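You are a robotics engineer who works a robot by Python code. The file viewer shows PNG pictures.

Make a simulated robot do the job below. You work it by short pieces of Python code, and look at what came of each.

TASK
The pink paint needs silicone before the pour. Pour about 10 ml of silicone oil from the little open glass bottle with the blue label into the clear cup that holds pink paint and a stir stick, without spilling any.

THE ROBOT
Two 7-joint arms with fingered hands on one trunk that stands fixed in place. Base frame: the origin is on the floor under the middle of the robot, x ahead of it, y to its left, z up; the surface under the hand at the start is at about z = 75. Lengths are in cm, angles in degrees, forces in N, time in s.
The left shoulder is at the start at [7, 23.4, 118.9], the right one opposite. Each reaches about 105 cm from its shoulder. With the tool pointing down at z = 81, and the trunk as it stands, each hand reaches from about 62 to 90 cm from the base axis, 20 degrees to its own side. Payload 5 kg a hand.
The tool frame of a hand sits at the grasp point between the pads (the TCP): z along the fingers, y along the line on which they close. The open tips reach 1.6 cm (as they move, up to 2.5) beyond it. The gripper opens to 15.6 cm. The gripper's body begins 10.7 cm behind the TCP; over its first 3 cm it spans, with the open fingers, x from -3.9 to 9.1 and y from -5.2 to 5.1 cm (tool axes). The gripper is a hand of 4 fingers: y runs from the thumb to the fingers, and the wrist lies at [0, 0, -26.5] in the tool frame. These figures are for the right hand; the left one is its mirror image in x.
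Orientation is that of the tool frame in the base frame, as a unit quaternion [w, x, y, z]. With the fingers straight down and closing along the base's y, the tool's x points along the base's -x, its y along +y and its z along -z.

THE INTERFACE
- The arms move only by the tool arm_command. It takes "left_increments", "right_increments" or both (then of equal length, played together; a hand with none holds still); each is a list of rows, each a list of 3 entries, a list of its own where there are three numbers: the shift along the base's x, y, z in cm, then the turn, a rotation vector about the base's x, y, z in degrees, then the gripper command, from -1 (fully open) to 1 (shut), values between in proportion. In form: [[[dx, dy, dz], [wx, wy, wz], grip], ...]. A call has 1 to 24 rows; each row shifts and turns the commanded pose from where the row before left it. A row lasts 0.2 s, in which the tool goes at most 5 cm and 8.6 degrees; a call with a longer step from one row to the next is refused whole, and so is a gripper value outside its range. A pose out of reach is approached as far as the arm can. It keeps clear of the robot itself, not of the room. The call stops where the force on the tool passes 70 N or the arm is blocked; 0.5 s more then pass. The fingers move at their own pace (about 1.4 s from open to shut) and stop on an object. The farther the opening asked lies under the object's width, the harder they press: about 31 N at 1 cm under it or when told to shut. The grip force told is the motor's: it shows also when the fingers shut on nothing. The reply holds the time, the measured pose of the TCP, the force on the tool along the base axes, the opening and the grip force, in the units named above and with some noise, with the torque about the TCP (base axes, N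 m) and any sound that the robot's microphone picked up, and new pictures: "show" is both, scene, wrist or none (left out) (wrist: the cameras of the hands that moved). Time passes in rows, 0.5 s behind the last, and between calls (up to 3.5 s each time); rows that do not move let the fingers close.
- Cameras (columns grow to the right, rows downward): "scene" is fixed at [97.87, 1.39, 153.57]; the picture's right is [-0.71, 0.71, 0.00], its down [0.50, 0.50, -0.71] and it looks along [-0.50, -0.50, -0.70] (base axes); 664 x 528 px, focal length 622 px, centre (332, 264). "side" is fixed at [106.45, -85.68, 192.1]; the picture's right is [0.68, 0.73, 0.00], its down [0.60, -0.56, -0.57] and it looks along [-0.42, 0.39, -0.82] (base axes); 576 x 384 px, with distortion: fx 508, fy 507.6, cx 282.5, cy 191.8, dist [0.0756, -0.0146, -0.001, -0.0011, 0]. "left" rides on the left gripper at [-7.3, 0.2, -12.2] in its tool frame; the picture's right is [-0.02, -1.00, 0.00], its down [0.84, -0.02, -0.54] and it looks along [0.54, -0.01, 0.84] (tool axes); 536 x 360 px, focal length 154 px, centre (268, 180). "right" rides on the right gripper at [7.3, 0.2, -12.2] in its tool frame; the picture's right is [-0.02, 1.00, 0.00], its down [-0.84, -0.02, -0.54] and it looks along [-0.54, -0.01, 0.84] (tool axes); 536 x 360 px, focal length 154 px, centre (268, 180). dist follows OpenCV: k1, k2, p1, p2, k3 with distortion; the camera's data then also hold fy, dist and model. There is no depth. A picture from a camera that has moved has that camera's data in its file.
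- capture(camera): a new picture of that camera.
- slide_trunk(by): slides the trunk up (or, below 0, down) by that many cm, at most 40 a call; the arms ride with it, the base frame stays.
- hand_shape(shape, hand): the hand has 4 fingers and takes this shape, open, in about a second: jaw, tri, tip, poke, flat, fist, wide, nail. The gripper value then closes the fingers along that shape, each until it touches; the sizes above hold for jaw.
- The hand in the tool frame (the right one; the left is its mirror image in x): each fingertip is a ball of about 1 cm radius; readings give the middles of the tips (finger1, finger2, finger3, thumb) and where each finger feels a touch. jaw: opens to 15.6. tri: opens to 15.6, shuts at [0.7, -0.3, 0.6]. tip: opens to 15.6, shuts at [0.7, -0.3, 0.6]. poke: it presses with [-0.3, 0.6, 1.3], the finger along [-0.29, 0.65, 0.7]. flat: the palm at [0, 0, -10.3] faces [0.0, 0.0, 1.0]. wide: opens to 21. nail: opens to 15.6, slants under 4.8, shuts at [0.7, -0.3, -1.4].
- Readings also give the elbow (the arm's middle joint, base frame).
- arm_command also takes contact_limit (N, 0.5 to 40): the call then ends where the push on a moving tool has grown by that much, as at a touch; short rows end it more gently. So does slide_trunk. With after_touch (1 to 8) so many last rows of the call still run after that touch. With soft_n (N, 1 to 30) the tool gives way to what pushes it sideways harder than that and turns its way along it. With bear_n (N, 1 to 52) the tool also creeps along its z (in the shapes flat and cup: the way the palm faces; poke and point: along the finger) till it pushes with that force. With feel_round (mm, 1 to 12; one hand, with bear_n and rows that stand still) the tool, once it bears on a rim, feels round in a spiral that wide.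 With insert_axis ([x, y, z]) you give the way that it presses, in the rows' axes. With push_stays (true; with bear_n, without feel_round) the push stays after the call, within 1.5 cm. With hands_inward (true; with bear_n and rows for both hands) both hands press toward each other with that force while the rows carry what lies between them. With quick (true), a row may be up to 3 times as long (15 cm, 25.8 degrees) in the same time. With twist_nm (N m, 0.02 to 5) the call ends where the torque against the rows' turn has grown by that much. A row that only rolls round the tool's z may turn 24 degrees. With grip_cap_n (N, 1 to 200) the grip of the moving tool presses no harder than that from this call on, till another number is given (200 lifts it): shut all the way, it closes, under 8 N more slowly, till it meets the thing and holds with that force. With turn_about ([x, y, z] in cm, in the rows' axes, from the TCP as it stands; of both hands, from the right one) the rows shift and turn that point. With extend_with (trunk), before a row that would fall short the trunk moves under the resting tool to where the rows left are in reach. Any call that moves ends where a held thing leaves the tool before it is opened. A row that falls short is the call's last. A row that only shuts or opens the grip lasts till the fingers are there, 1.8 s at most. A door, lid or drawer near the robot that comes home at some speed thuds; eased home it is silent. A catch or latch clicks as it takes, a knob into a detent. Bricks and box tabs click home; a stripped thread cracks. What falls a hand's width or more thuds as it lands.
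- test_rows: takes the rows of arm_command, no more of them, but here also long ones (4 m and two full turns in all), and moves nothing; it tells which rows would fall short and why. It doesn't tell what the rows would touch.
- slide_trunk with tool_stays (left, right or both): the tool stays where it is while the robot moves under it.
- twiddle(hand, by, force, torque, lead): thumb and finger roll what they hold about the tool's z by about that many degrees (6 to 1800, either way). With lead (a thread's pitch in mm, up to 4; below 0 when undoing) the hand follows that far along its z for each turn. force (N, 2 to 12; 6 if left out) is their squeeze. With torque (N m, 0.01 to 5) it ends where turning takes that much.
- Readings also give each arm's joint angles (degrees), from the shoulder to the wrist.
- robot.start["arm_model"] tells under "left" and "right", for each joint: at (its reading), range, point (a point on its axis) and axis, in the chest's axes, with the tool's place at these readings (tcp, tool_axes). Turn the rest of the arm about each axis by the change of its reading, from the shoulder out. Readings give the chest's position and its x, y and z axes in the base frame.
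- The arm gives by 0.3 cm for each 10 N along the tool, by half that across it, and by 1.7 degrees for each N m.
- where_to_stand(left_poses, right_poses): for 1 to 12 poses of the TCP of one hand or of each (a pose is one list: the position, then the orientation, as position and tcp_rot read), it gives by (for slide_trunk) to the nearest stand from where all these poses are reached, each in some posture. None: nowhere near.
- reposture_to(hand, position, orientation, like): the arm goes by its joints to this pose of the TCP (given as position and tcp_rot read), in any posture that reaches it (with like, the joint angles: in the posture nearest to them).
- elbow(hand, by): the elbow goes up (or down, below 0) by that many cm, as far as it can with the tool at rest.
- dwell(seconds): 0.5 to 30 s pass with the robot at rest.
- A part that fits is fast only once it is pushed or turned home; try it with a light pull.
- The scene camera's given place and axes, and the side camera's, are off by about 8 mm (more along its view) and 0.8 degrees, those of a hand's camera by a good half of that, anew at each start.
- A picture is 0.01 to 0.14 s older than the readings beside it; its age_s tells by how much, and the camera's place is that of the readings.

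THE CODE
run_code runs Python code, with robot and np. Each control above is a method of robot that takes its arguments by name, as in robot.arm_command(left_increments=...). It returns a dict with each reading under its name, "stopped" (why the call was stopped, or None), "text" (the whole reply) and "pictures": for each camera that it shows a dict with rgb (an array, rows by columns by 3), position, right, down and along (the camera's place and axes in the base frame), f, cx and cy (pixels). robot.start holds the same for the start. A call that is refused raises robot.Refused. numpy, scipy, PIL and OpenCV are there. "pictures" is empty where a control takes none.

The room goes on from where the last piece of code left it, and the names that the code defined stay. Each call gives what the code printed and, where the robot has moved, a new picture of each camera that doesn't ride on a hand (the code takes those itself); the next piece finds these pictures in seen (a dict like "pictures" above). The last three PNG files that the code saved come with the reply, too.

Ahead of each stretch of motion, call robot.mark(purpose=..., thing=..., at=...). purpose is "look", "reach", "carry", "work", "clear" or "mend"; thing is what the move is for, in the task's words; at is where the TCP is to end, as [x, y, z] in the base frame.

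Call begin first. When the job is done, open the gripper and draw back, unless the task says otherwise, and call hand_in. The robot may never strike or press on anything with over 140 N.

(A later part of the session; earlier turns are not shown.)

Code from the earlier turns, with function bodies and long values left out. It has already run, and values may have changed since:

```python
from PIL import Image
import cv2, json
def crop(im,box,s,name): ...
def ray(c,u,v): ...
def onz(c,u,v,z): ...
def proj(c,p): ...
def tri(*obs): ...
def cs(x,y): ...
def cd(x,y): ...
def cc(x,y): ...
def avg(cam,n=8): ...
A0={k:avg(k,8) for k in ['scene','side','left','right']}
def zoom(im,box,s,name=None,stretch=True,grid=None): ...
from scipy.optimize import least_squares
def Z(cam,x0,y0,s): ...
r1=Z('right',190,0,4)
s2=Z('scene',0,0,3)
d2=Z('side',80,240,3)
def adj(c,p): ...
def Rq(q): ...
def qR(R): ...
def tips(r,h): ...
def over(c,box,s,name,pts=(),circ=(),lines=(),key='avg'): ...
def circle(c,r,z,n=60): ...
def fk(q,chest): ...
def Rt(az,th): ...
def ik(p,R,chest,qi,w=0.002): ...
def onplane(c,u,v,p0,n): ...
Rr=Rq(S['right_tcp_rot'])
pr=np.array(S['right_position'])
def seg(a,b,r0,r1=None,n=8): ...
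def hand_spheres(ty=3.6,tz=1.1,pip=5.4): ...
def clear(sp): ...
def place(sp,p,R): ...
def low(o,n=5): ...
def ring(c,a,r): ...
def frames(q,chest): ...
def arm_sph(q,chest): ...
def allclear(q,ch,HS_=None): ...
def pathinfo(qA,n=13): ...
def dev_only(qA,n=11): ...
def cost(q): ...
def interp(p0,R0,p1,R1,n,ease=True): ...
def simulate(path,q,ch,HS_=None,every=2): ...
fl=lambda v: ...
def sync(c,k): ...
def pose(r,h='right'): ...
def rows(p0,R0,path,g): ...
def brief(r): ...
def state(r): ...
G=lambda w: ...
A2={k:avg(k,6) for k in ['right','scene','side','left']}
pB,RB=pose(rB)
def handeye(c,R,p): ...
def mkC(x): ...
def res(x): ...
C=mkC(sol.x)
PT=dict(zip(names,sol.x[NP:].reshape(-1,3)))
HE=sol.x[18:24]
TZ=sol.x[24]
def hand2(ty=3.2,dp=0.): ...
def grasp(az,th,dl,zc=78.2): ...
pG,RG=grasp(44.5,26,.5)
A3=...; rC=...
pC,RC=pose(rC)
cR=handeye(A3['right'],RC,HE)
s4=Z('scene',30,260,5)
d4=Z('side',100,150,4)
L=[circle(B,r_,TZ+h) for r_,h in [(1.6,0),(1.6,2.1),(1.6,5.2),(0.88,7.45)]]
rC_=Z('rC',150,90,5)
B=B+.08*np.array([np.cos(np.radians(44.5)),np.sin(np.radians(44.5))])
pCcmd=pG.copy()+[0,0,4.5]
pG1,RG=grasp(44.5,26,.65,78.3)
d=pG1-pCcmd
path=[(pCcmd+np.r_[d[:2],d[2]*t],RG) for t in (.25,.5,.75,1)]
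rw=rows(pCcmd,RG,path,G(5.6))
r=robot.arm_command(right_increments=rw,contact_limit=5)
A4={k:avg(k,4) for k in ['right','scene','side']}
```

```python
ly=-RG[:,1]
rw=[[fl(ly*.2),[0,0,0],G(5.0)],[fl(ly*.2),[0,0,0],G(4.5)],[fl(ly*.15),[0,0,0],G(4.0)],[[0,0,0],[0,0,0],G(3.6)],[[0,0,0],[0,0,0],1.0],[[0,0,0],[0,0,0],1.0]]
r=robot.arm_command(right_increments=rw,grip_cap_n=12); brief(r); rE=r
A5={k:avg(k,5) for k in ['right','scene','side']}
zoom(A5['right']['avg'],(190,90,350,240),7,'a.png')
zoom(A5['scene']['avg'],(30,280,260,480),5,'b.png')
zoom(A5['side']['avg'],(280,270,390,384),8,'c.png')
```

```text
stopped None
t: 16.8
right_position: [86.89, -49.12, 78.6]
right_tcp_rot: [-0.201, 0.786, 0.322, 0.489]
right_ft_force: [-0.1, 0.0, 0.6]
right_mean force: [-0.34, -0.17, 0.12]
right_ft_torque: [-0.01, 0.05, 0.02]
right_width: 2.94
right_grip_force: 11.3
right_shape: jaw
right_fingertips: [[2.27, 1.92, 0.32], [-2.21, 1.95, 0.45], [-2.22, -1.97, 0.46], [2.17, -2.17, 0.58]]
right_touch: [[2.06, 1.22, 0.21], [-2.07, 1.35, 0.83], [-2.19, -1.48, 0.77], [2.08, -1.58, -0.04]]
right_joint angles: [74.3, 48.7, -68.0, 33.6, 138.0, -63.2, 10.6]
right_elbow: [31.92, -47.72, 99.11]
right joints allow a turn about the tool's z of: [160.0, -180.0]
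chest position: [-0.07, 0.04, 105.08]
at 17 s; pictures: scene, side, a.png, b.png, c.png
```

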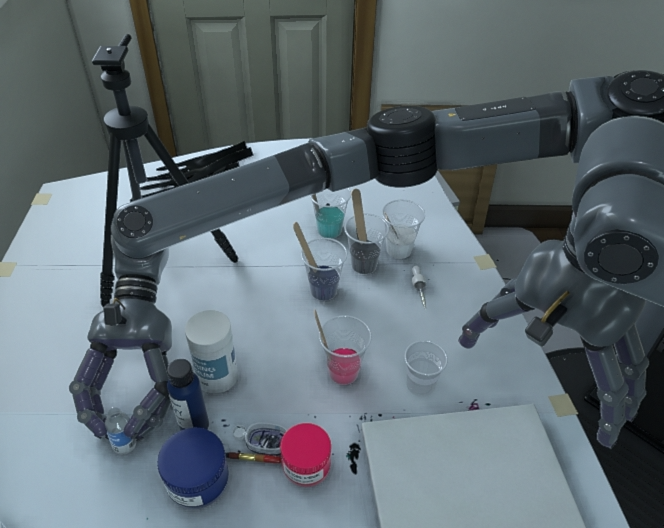

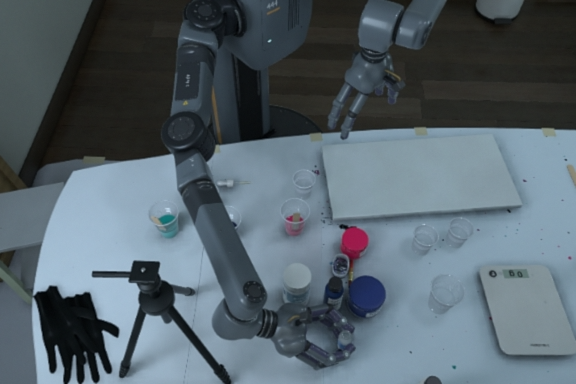

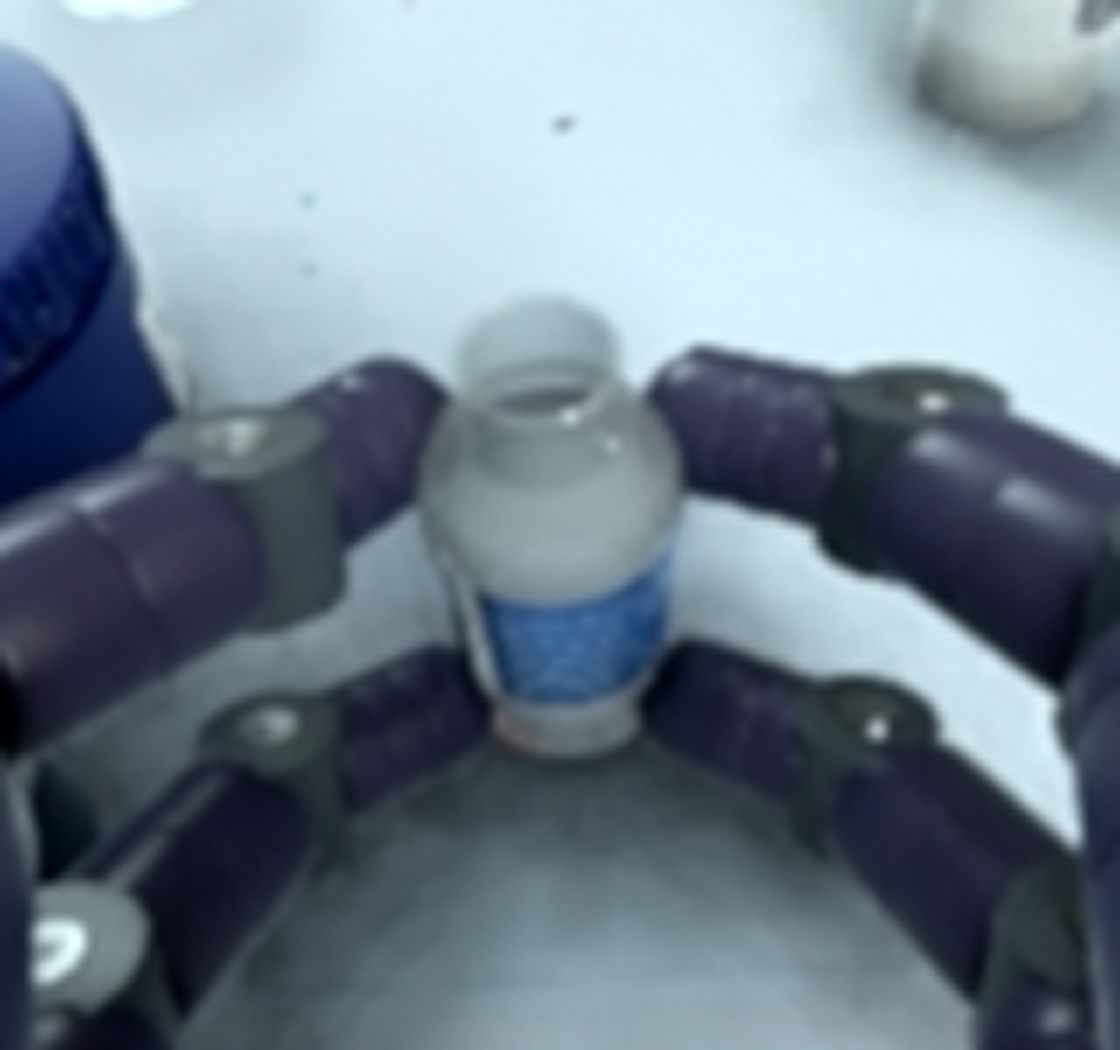

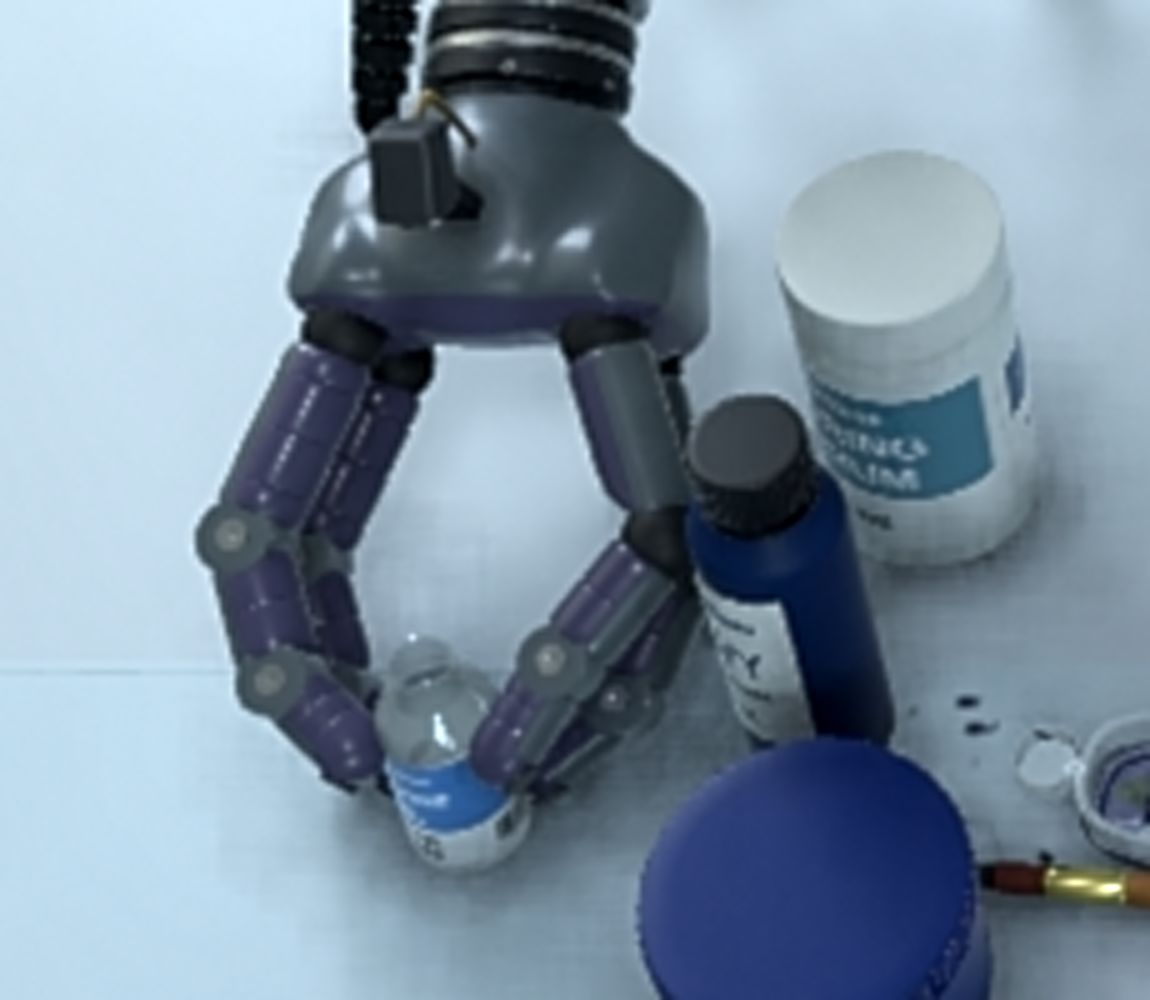

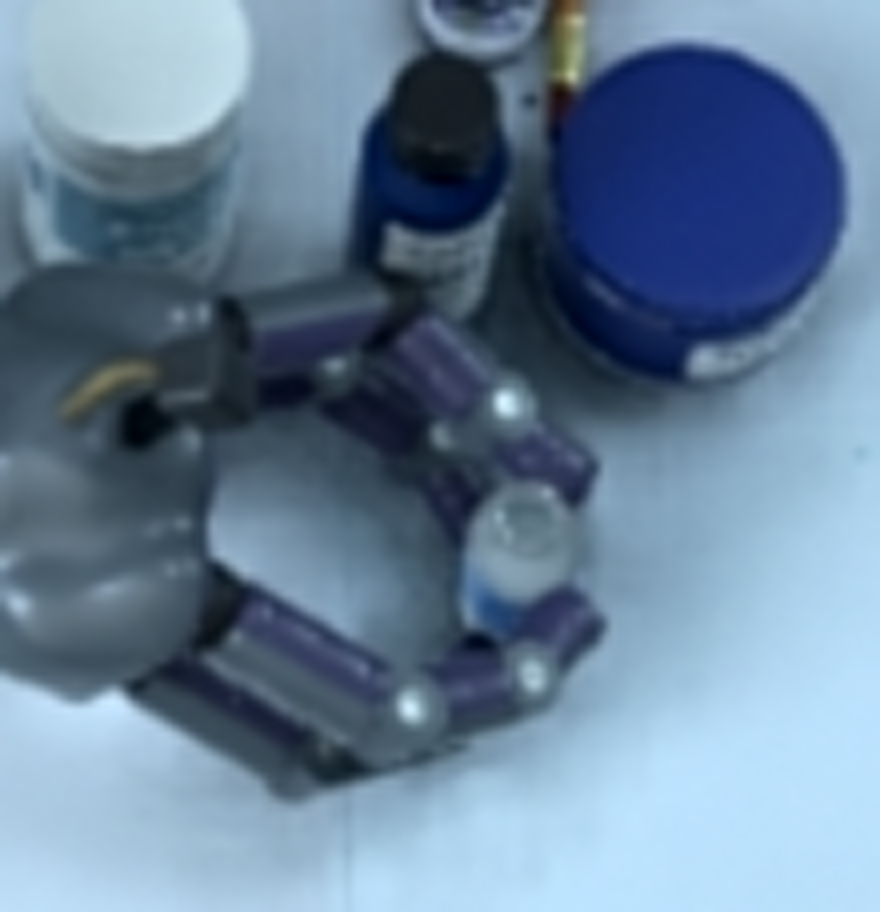

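```python
robot.mark(purpose='carry',thing='little glass bottle with the blue label',at=[53.,-36.,88.])
rw=[[fl(-ly*.2+[0,0,.4]),[0,0,0],1.],[fl(-ly*.2+[0,0,.7]),[0,0,0],1.],[[0,0,.9],[0,0,0],1.]]
r=robot.arm_command(right_increments=rw); brief(r); rF=r
A6={k:avg(k,5) for k in ['right','scene','side']}
a=zoom(A5['right']['avg'],(235,120,305,210),8);b=zoom(A6['right']['avg'],(235,120,305,210),8)
Image.fromarray(np.hstack([a,b])).save('a.png')
zoom(A6['scene']['avg'],(70,370,170,470),10,'b.png')
```

```text
stopped stopped in row 3 (right hand): the held thing left the tool; the commanded pose is now the measured one
t: 18.2
right_position: [87.23, -49.52, 80.45]
right_tcp_rot: [-0.201, 0.786, 0.322, 0.489]
right_ft_force: [-0.4, 0.4, -0.5]
right_ft_torque: [0.02, 0.02, -0.02]
right_width: 1.44
right_grip_force: 11.8
right_shape: jaw
right_fingertips: [[2.25, 0.6, 0.2], [-2.18, 0.73, 0.23], [-2.2, -0.78, 0.24], [2.23, -0.99, 0.27]]
right_touch: [[1.74, 0.36, 0.21], -, -, [1.78, -0.5, 0.26]]
right_joint angles: [75.9, 48.5, -68.4, 33.0, 137.4, -64.0, 11.5]
right_elbow: [32.23, -47.79, 100.35]
right joints allow a turn about the tool's z of: [160.0, -190.0]
chest position: [0.13, -0.01, 105.5]
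stopped in row 3 (right hand): the held thing left the tool; the commanded pose is now the measured one
at 21 s; pictures: scene, side, a.png, b.png
```

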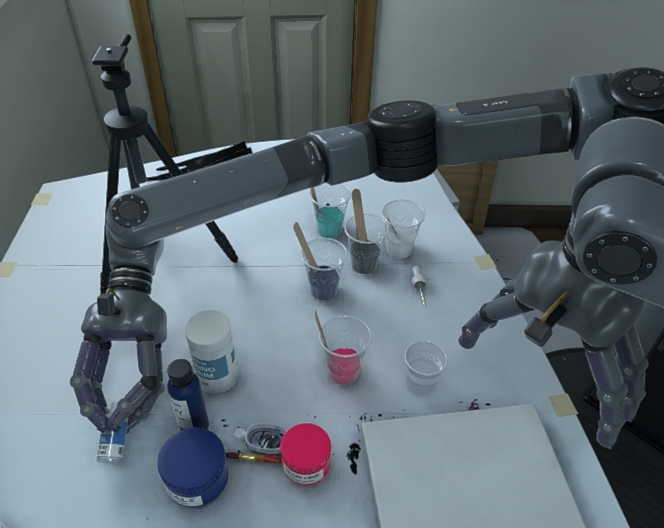

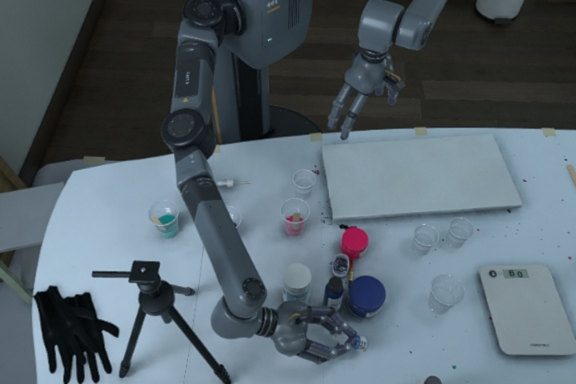

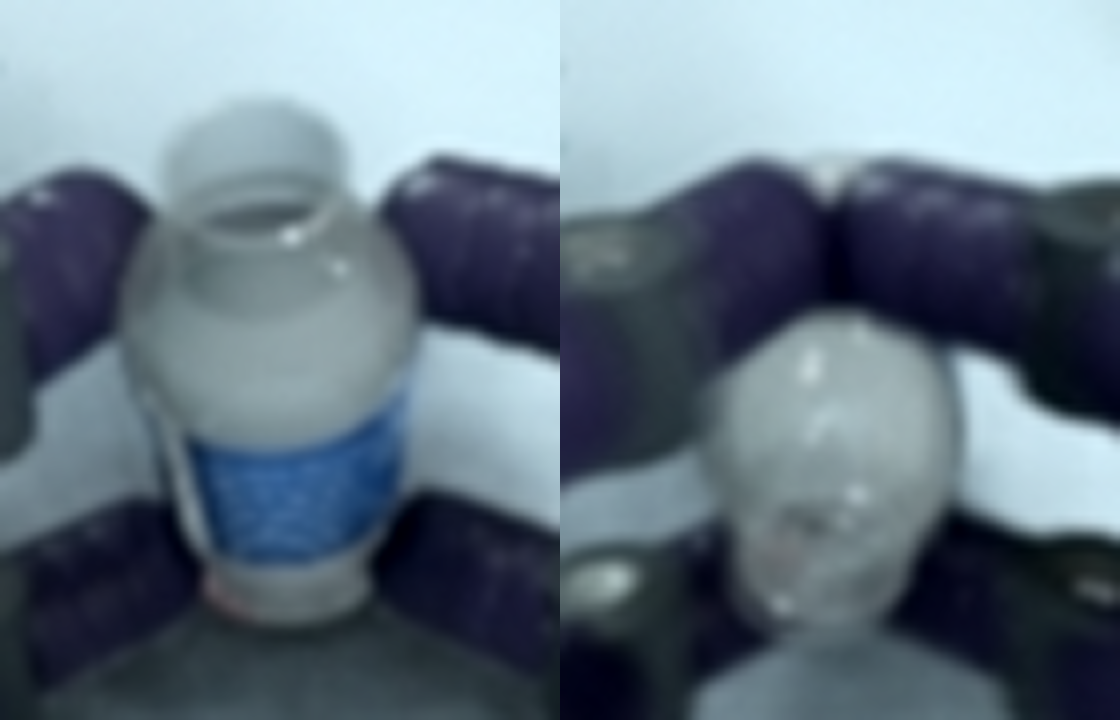

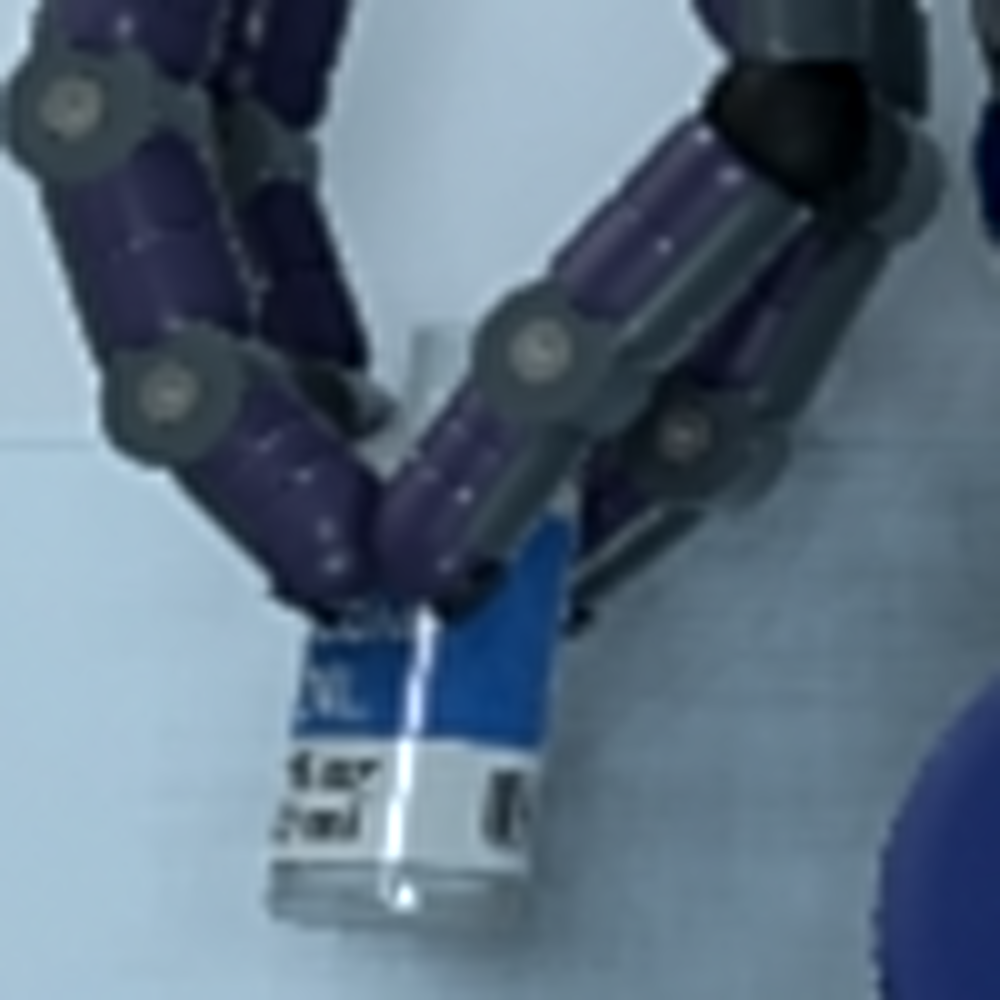

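```python
A7={k:avg(k,8) for k in ['right','scene','side','left']}
zoom(A7['right']['avg'],(215,120,325,250),9,'a.png')
zoom(A7['scene']['avg'],(80,390,150,475),13,'b.png')
zoom(A7['side']['avg'],(320,310,385,370),16,'c.png')
print(np.abs(A7['right']['avg']-A6['right']['avg'])[140:200,250:290].mean())
```

```text
4.331715277777778
at 21 s; pictures: a.png, b.png, c.png
```

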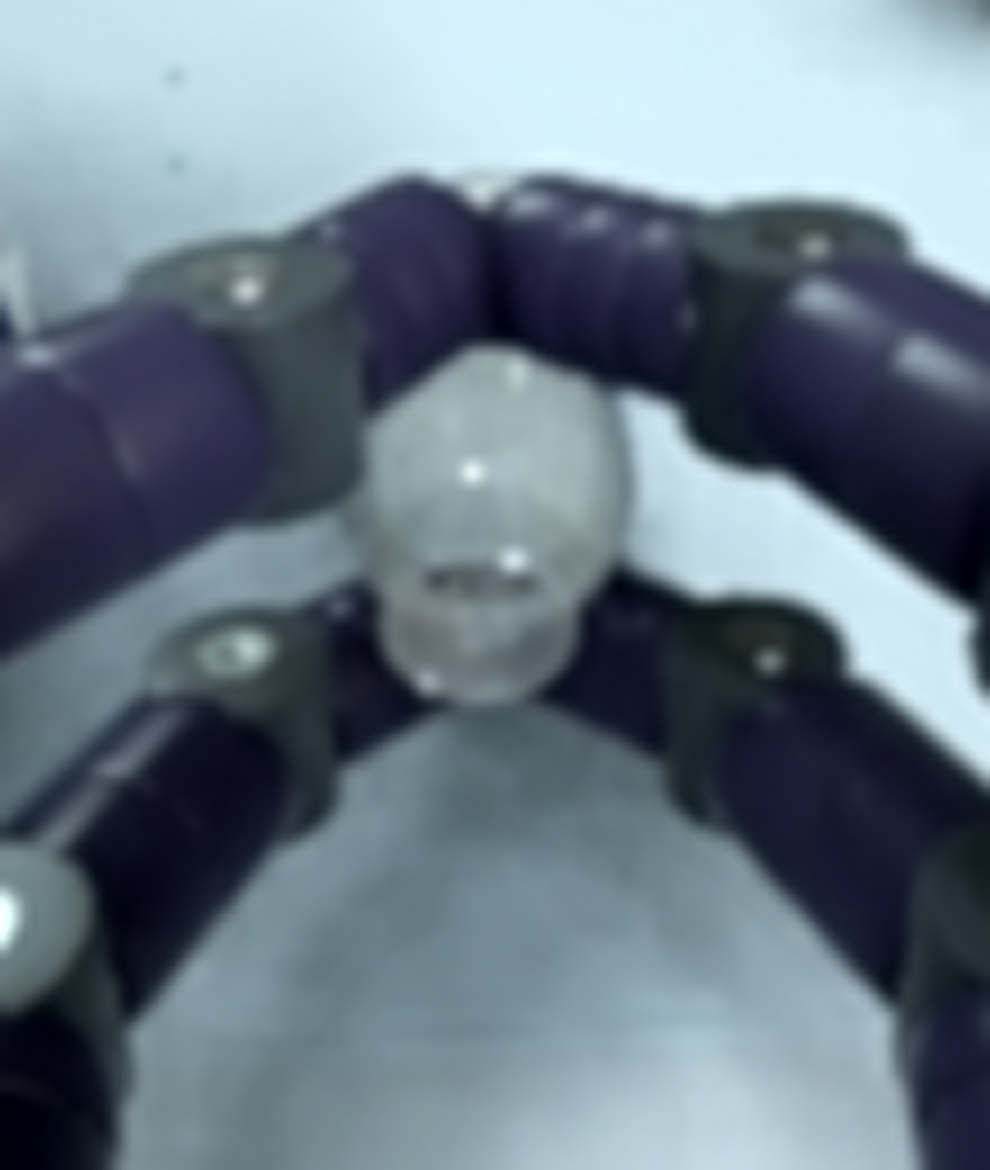

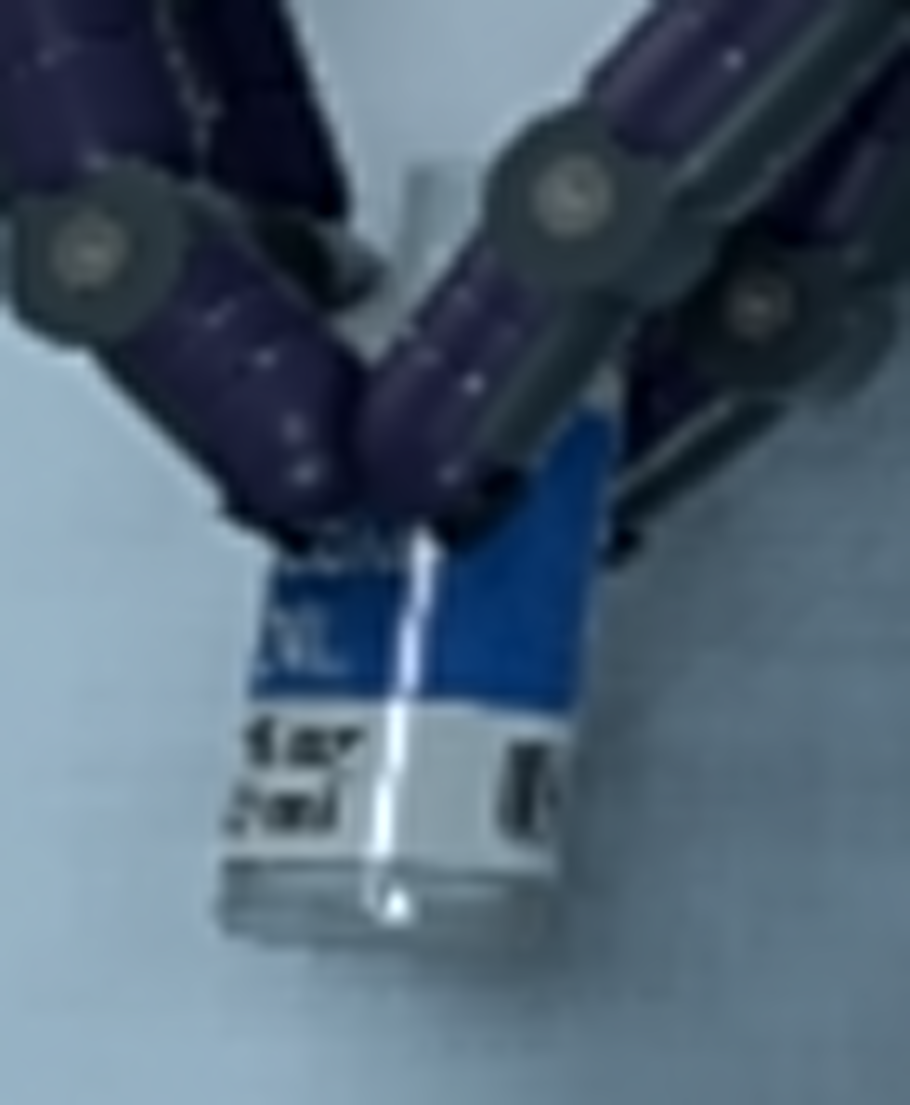

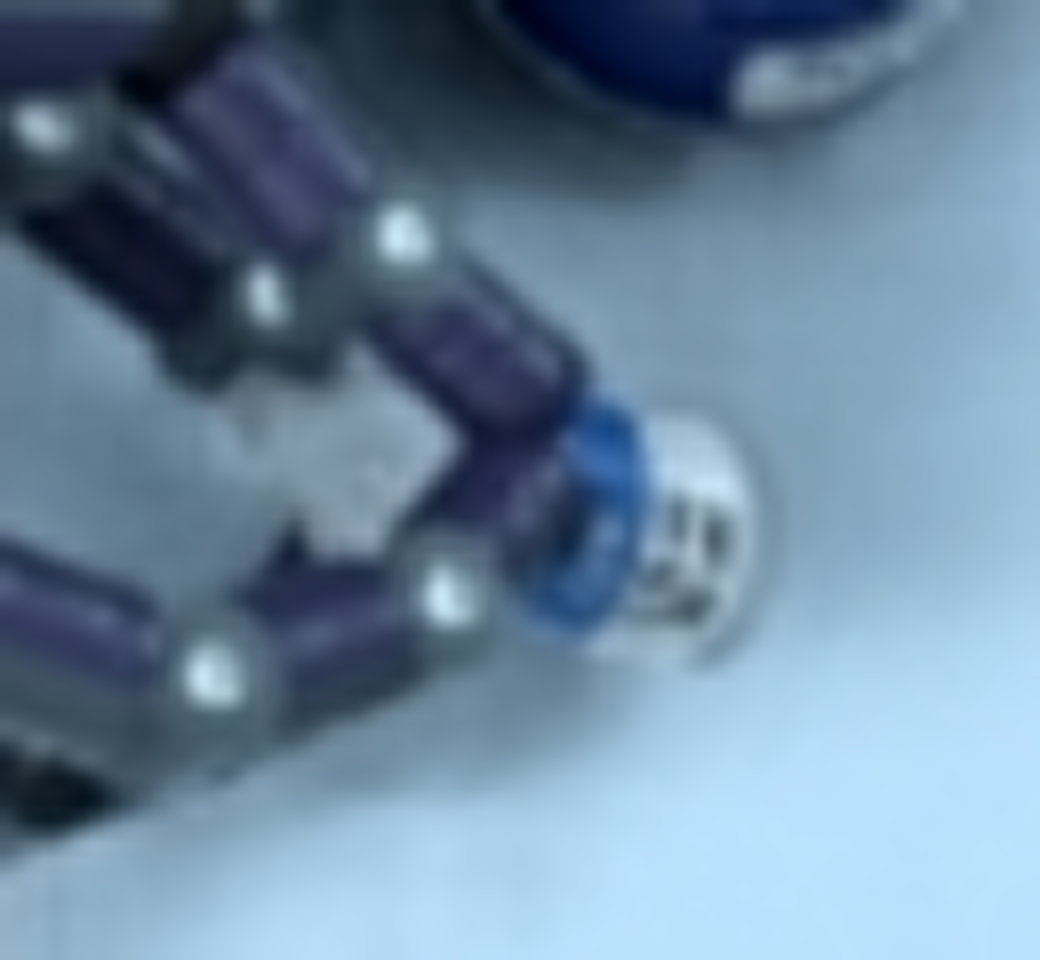

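```python
pF,RF=pose(rF)
cF=handeye(A7['right'],RF,HE); cS=sync(A7['scene'],'scene'); cD=sync(A7['side'],'side')
s5=Z('scene',80,390,13);d5=Z('side',320,310,16);h5=Z('r',215,120,9)
PROF=[(0,1.55),(.7,1.62),(2.3,1.62),(5.3,1.62),(6.4,.88),(7.7,.88)]
def brings(b,u,prof=PROF): return [ring(b+u*h,u,r_) for h,r_ in prof]
def axis(t,a):
    t,a=np.radians([t,a]); return np.array([np.sin(t)*np.cos(a),np.sin(t)*np.sin(a),np.cos(t)])
def dring(c,Rg,uv):
    P2=proj(c,Rg); a=P2[:-1];b=P2[1:];t=(((uv-a)*(b-a)).sum(1)/((b-a)**2).sum(1).clip(1e-9)).clip(0,1); return np.linalg.norm(a+t[:,None]*(b-a)-uv,axis=1).min()
def fres(x):
    b=x[:3];u=axis(*x[3:5]);H=x[5];h2=x[6];r_=[]
    r_+=list(proj(cS,b)-s5(388,938)[1:])
    r_+=list(proj(cS,b+u*h2)-s5(414,703)[1:])
    r_+=list(proj(cS,b+u*H)-s5(497,166)[1:])
    r_+=list(proj(cF,b+u*H)-h5(479,612)[1:])
    for xy in [(720,415),(775,490),(770,600),(725,660)]: r_.append(dring(cD,ring(b+u*.15,u,1.6),np.array(d5(*xy)[1:])))
    for xy in [(620,410),(648,480),(635,580),(580,628)]: r_.append(dring(cD,ring(b+u*h2,u,1.62),np.array(d5(*xy)[1:])))
    r_.append((H-7.7)/.2)
    return np.array(r_)
s=least_squares(fres,[90,-46.5,77.8,54,224.5,7.7,2.3]);print(s.x.round(2),s.fun.round(1))
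bb=s.x[:3];ub=axis(*s.x[3:5]);H=s.x[5]
print('tool: base',((bb-pF)@RF).round(2),'mouth',((bb+ub*H-pF)@RF).round(2),'axis',(ub@RF).round(3),'lowest',bb[2]-1.6*np.sin(np.radians(s.x[3])))
L=brings(bb,ub)
over(cS,(80,390,150,475),13,'a.png',lines=L);over(cD,(320,310,385,370),16,'b.png',lines=L);over(cF,(215,120,325,250),9,'c.png',lines=L)
```

```text
[ 90.54 -45.96  78.19  63.35 224.52   7.67   2.31] [-0.   0.1  0.2 -0.1 -1.2  0.1 -0.6  0.4  0.6  0.2  0.2  0.3  0.5  0.2
  0.3  0.1 -0.2]
tool: base [ 0.11 -0.21  5.35] mouth [ 0.17 -0.22 -2.31] axis [ 0.008 -0.002 -1.   ] lowest 76.7570796481073
at 21 s; pictures: a.png, b.png, c.png
```

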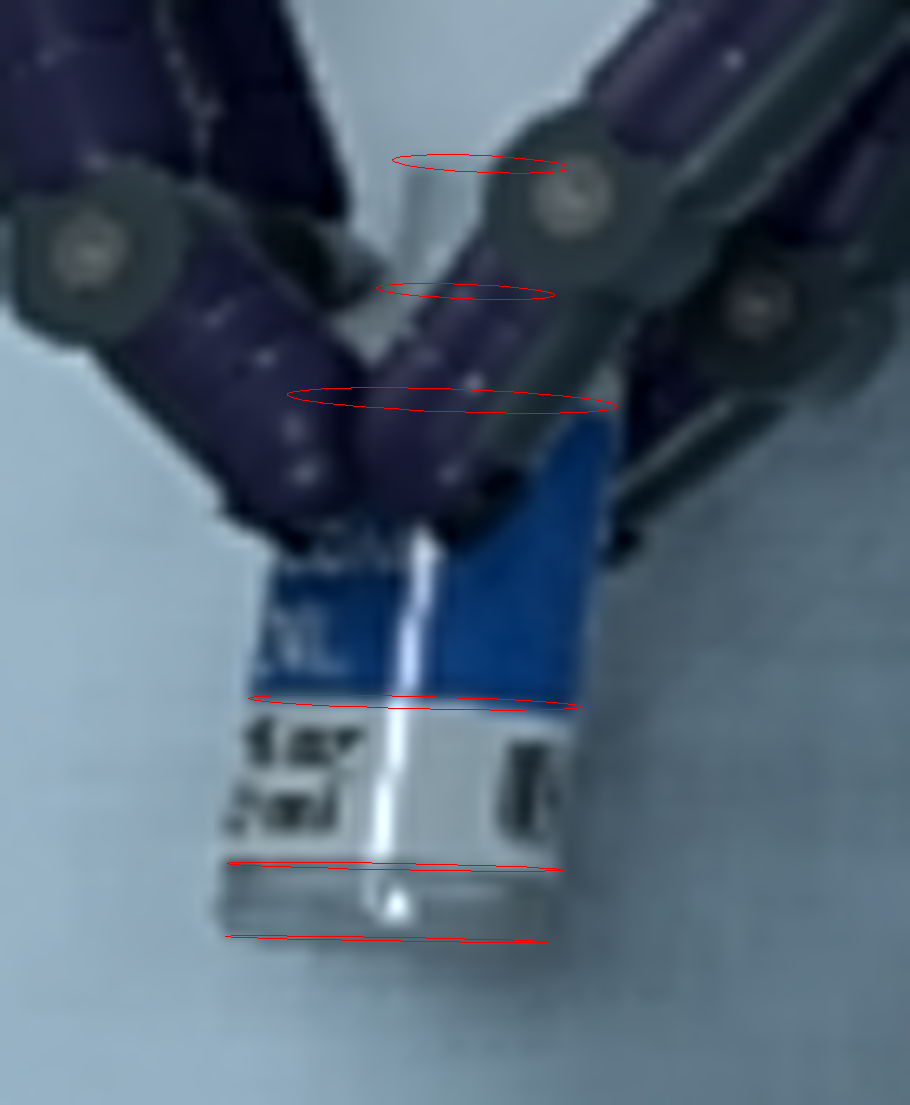

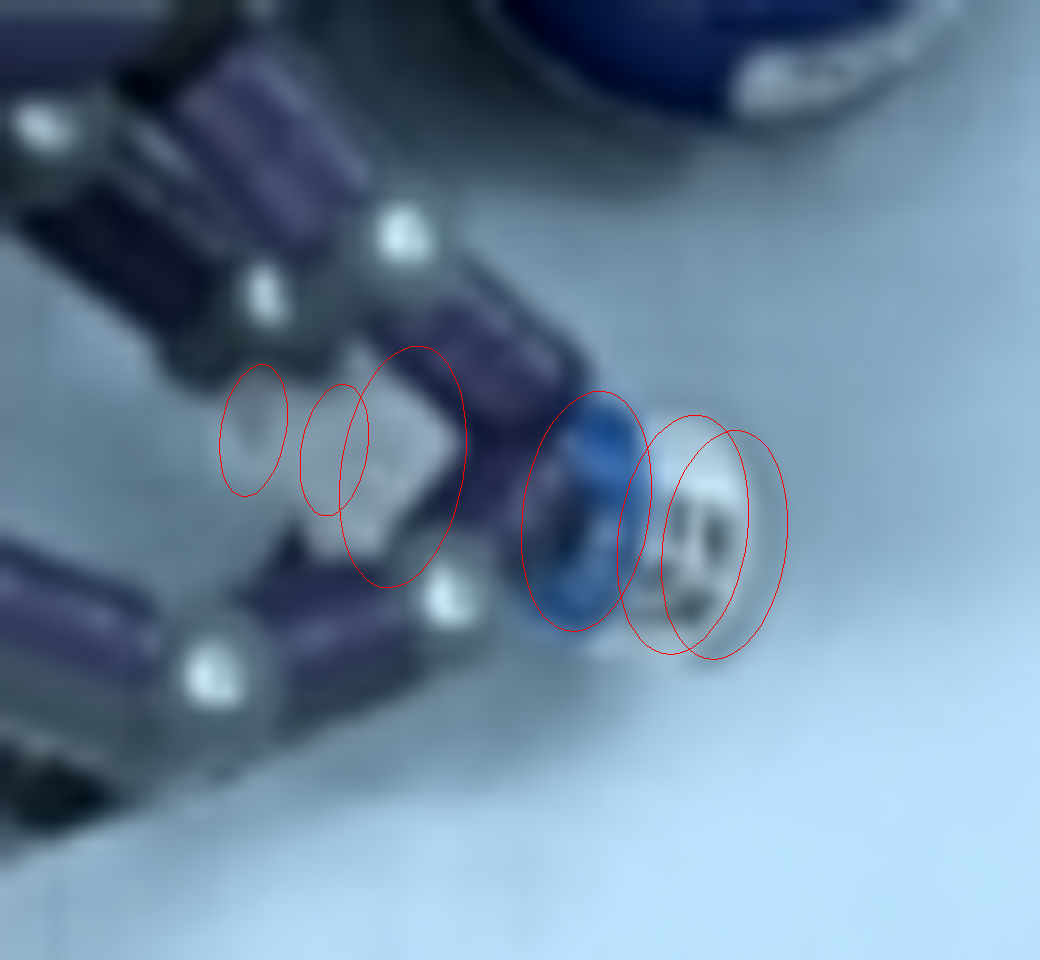

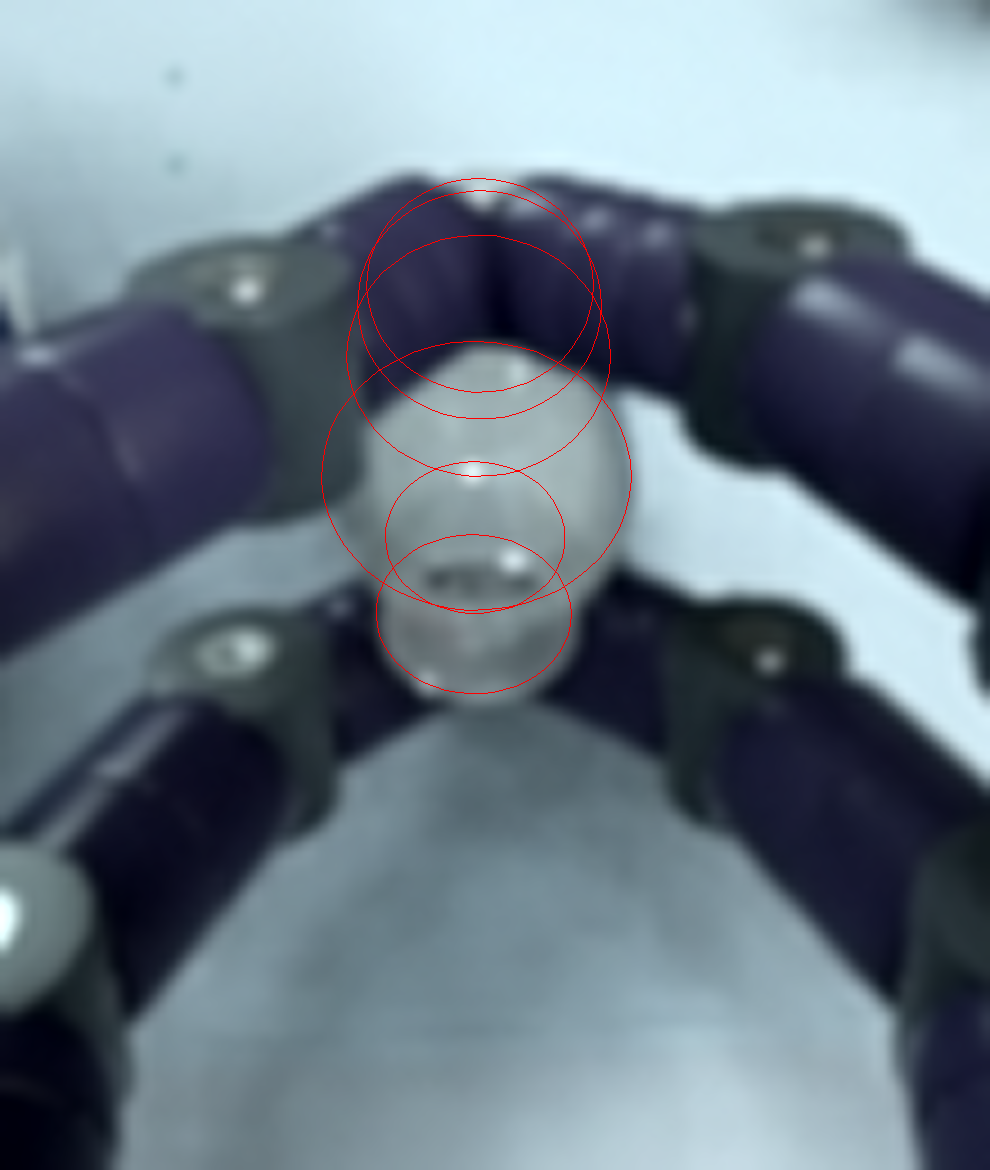

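```python
robot.mark(purpose='mend',thing='little glass bottle with the blue label',at=[84.,-51.,80.])
r=robot.dwell(seconds=2); brief(r); rF2=r
A8={k:avg(k,8) for k in ['right','scene']}
def shift(a,b,box):
    x0,y0,x1,y1=box
    A=a[y0:y1,x0:x1].mean(2).astype(np.float32);Bm=b[y0:y1,x0:x1].mean(2).astype(np.float32)
    w=np.eye(2,3,dtype=np.float32)
    cc,w=cv2.findTransformECC(A,Bm,w,cv2.MOTION_TRANSLATION,(3,100,1e-6),None,1); return round(cc,4),w[:,2].round(3)
print('hand cam neck',shift(A7['right']['avg'],A8['right']['avg'],(255,178,282,200)))
print('scene label',shift(A7['scene']['avg'],A8['scene']['avg'],(94,436,128,466)),'scene finger',shift(A7['scene']['avg'],A8['scene']['avg'],(78,375,100,420)))
a=zoom(A7['right']['avg'],(235,130,305,215),8);b=zoom(A8['right']['avg'],(235,130,305,215),8)
Image.fromarray(np.hstack([a,b])).save('a.png')
a=zoom(A0['scene']['avg'],(230,0,290,50),10);b=zoom(A0['side']['avg'],(180,118,240,168),10)
Image.fromarray(np.hstack([a,b])).save('b.png')
```

```text
stopped None
t: 23.0
right_position: [87.23, -49.5, 80.45]
right_tcp_rot: [-0.201, 0.785, 0.323, 0.488]
right_ft_force: [1.3, -0.1, -0.9]
right_mean force: [0.1, -0.1, -0.77]
right_ft_torque: [-0.02, 0.01, -0.02]
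right_width: 0.0
right_grip_force: 11.7
right_shape: jaw
right_fingertips: [[2.25, 0.56, 0.61], [-2.27, 0.59, 0.62], [-2.15, -0.81, 0.69], [2.31, -0.79, 0.66]]
right_joint angles: [75.9, 48.5, -68.4, 33.0, 137.4, -64.0, 11.5]
right_elbow: [32.23, -47.79, 100.35]
chest position: [0.12, -0.02, 105.5]
hand cam neck (0.9993, array([0.03 , 0.024], dtype=float32))
scene label (0.9988, array([0.009, 0.029], dtype=float32)) scene finger (0.9997, array([0.007, 0.011], dtype=float32))
at 23 s; pictures: scene, side, a.png, b.png
```

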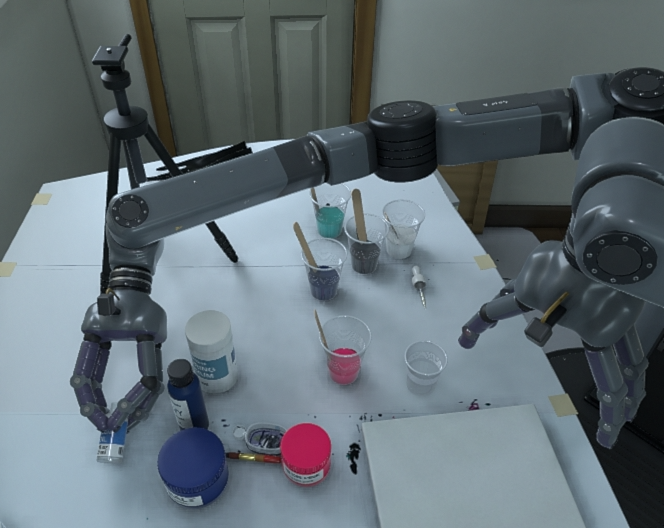

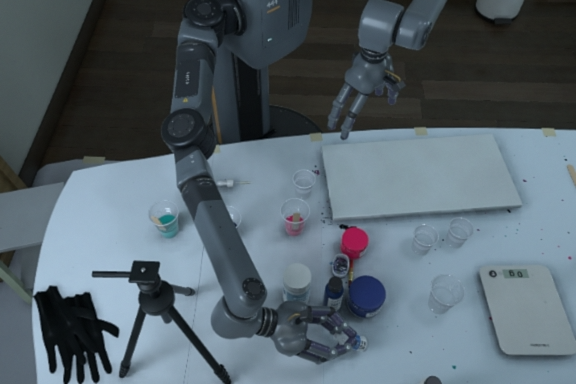

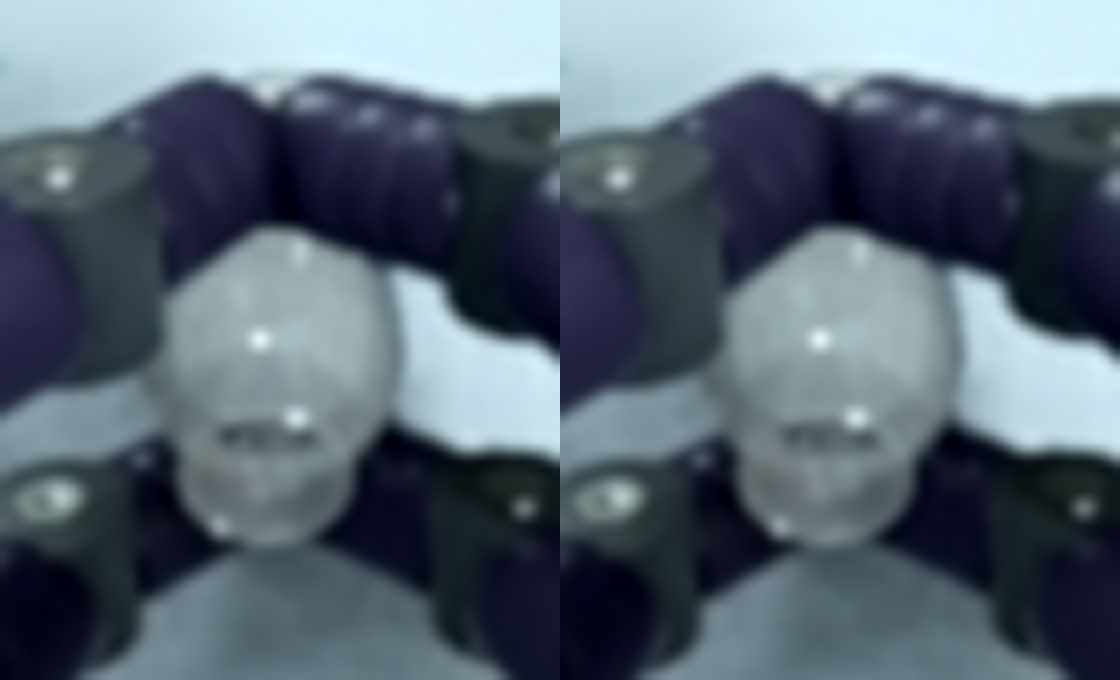

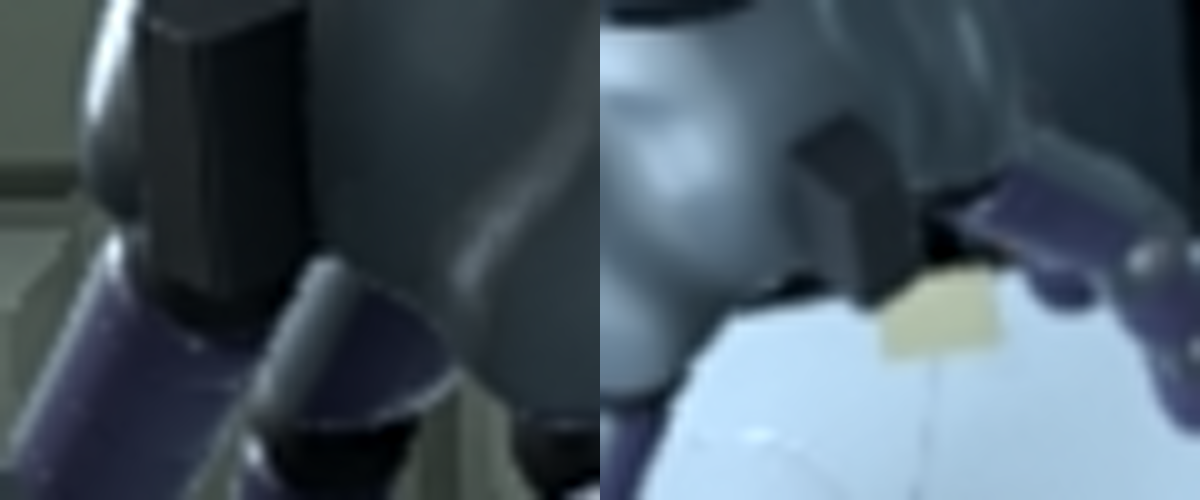

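```python
s6=Z('scene',230,0,10);d6=Z('side',180,118,10)
for o in [(s6(140,15),d6(248,190)),(s6(145,285),d6(268,308))]:
    p,e=tri(*[(C[c],u,v) for c,u,v in o]); print(((p-pr)@Rr).round(2),e)
q,ch=state(rF2);pF,RF=pose(rF2)
SH=ch+[7,-23.35,0]
def handw(ty):
    return hand2(ty,dp=(ty-3.3)*.37)
def standpose(Sxy,lean,yaz,laz=None,gap=.0):
    d=SH[:2]-Sxy; laz=np.degrees(np.arctan2(d[1],d[0])) if laz is None else laz
    u=axis(lean,laz); z=-u; y=np.array([np.cos(np.radians(yaz)),np.sin(np.radians(yaz)),0]); y-=z*(y@z);y/=np.linalg.norm(y)
    R=np.c_[np.cross(y,z),y,z]; b=np.r_[Sxy,74.9+gap+1.6*np.sin(np.radians(lean))]
    return b-R@[.11,-.15,5.35],R
def gr(Sxy,az,th,zc=78.4):
    R=Rt(az,th); return np.r_[Sxy,zc]-.5*R[:,2],R
def run(path,q,ch,HS_,skip=('table',)):
    m={};emax=0
    for p,R in path:
        q,e=ik(p,R,ch,q);emax=max(emax,e)
        for k,v in allclear(q,ch,HS_).items():
            if k not in skip: m[k]=min(m.get(k,99),v)
    return q,round(emax,2),m
for Sxy in [(84.6,-52),(84.5,-53.5),(84,-55),(83,-56.5)]:
  Sxy=np.array(Sxy,float)
  for az in (20,27,34):
    p1,R1=standpose(Sxy,13,az-90)
    q1,e1,m1=run(interp(pF,RF,p1,R1,6),q,ch,handw(1.0))
    p2,R2=gr(Sxy,az,15)
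    q2,e2,m2=run(interp(p1,R1,p2,R2,8),q1,ch,handw(3.4))
    print(Sxy,az,'stand',q1.round(0),e1,low(m1,2),'| grasp',q2.round(0),e2,low(m2,4))
```

```text
[ -5.44  -0.55 -15.22] [0.1, 0.1]
[ -5.55  -0.64 -12.1 ] [0.19, 0.19]
[ 84.6 -52. ] 20 stand [  95.   44. -101.   52.   91.  -75.   79.] 0.0 {'dark': -0.6, 'darkcap': -0.1} | grasp [ 52.  71. -59.  74. 149. -20.  18.] 0.0 {'white': -2.1, 'dark': -1.1, 'darkcap': -0.6, 'bluestick': -0.3}
[ 84.6 -52. ] 27 stand [  95.   44. -101.   52.   91.  -75.   72.] 0.0 {'dark': -0.0, 'darkcap': 0.5} | grasp [ 57.  68. -63.  65. 155. -33.   9.] 0.0 {'white': -1.1, 'dark': -1.0, 'darkcap': -0.5, 'leg1': 1.5}
[ 84.6 -52. ] 34 stand [  95.   44. -101.   52.   91.  -75.   65.] 0.0 {'dark': -0.2, 'darkcap': 0.3} | grasp [ 61.  63. -63.  54. 156. -45.   5.] 0.0 {'dark': -1.2, 'darkcap': -0.7, 'white': -0.0, 'hub': 0.7}
[ 84.5 -53.5] 20 stand [  95.   43. -101.   50.   92.  -75.   77.] 0.0 {'dark': 0.8, 'darkcap': 1.3} | grasp [ 53.  71. -60.  72. 152. -22.  15.] 0.0 {'white': -0.9, 'dark': 0.2, 'bluestick': 0.6, 'darkcap': 0.7}
[ 84.5 -53.5] 27 stand [  95.   43. -101.   49.   92.  -75.   70.] 0.0 {'dark': 0.7, 'darkcap': 1.2} | grasp [ 58.  68. -63.  62. 156. -35.   8.] 0.0 {'dark': 0.0, 'white': 0.1, 'leg1': 0.4, 'darkcap': 0.5}
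[ 84.5 -53.5] 34 stand [  95.   43. -101.   49.   92.  -75.   63.] 0.0 {'dark': 0.5, 'darkcap': 1.0} | grasp [ 61.  62. -63.  50. 155. -48.   4.] 0.0 {'hub': -0.8, 'dark': -0.3, 'darkcap': 0.2, 'leg1': 0.6}
[ 84. -55.] 20 stand [  95.   44. -101.   49.   92.  -75.   76.] 0.0 {'dark': 1.1, 'darkcap': 1.6} | grasp [ 54.  71. -61.  70. 155. -24.  12.] 0.0 {'leg1': 0.2, 'white': 0.2, 'dark': 1.2, 'darkcap': 1.7}
[ 84. -55.] 27 stand [  95.   44. -101.   49.   92.  -75.   69.] 0.0 {'dark': 1.1, 'darkcap': 1.6} | grasp [ 59.  68. -64.  60. 158. -37.   6.] 0.0 {'leg1': -0.8, 'hub': 0.6, 'dark': 0.9, 'white': 1.1}
[ 84. -55.] 34 stand [  95.   44. -101.   49.   92.  -75.   62.] 0.0 {'dark': 1.1, 'darkcap': 1.6} | grasp [ 62.  62. -63.  48. 156. -50.   3.] 0.0 {'hub': -2.3, 'leg1': -0.6, 'dark': 0.8, 'white': 1.2}
[ 83.  -56.5] 20 stand [  95.   47. -101.   51.   91.  -76.   75.] 0.0 {'dark': 1.2, 'darkcap': 1.7} | grasp [ 55.  73. -63.  68. 159. -26.   9.] 0.0 {'leg1': -1.6, 'white': 1.0, 'dark': 2.0, 'darkcap': 2.5}
[ 83.  -56.5] 27 stand [  95.   46. -100.   51.   91.  -76.   68.] 0.0 {'dark': 1.3, 'darkcap': 1.8} | grasp [ 59.  69. -65.  59. 160. -39.   5.] 0.0 {'leg1': -2.4, 'hub': -0.6, 'white': 1.1, 'dark': 1.9}
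[ 83.  -56.5] 34 stand [  95.   46. -100.   51.   91.  -76.   61.] 0.0 {'dark': 1.3, 'darkcap': 1.8} | grasp [ 62.  63. -64.  46. 157. -52.   2.] 0.0 {'hub': -3.6, 'leg1': -2.3, 'white': 1.2, 'dark': 2.0}
at 23 s; pictures: none, as the robot has not moved
```

```python
def line3(o1,o2,zs):
    pl=[]
    for (a,b) in (o1,o2):
        o,d1_=ray(C[a[0]],*a[1:]);_,d2_=ray(C[b[0]],*b[1:]);n=np.cross(d1_,d2_);pl.append((n,n@o))
    return [np.linalg.solve(np.array([pl[0][0],pl[1][0],[0,0,1.]]),[pl[0][1],pl[1][1],z]).round(1) for z in zs]
print('leg2',line3((s2(345,420),s2(317,900)),(d2(275,212),d2(440,422)),[75.5,90,101]))
print('leg1',line3((s2(452,400),s2(703,772)),(r1(171,519),r1(0,728)) and (d4(290,553),d4(365,568)),[75.5,90,101]))
print('leg1 b',line3((s2(452,400),s2(703,772)),(r1(171,519),r1(8,718)),[75.5,90,101]))
print('column end',tri((C['scene'],*s2(424,538)[1:]),(C['side'],*d2(261,238)[1:])))
```

```text
leg2 [array([ 75.5, -73.6,  75.5]), array([ 70. , -74.9,  90. ]), array([ 65.7, -75.9, 101. ])]
leg1 [array([ 53. , -66.9,  75.5]), array([ 57. , -71.1,  90. ]), array([ 60. , -74.2, 101. ])]
leg1 b [array([ 53.1, -66.6,  75.5]), array([ 57., -71.,  90.]), array([ 60. , -74.3, 101. ])]
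column end (array([ 62.38, -76.77,  92.94]), [0.03, 0.03])
at 23 s; pictures: none, as the robot has not moved
```

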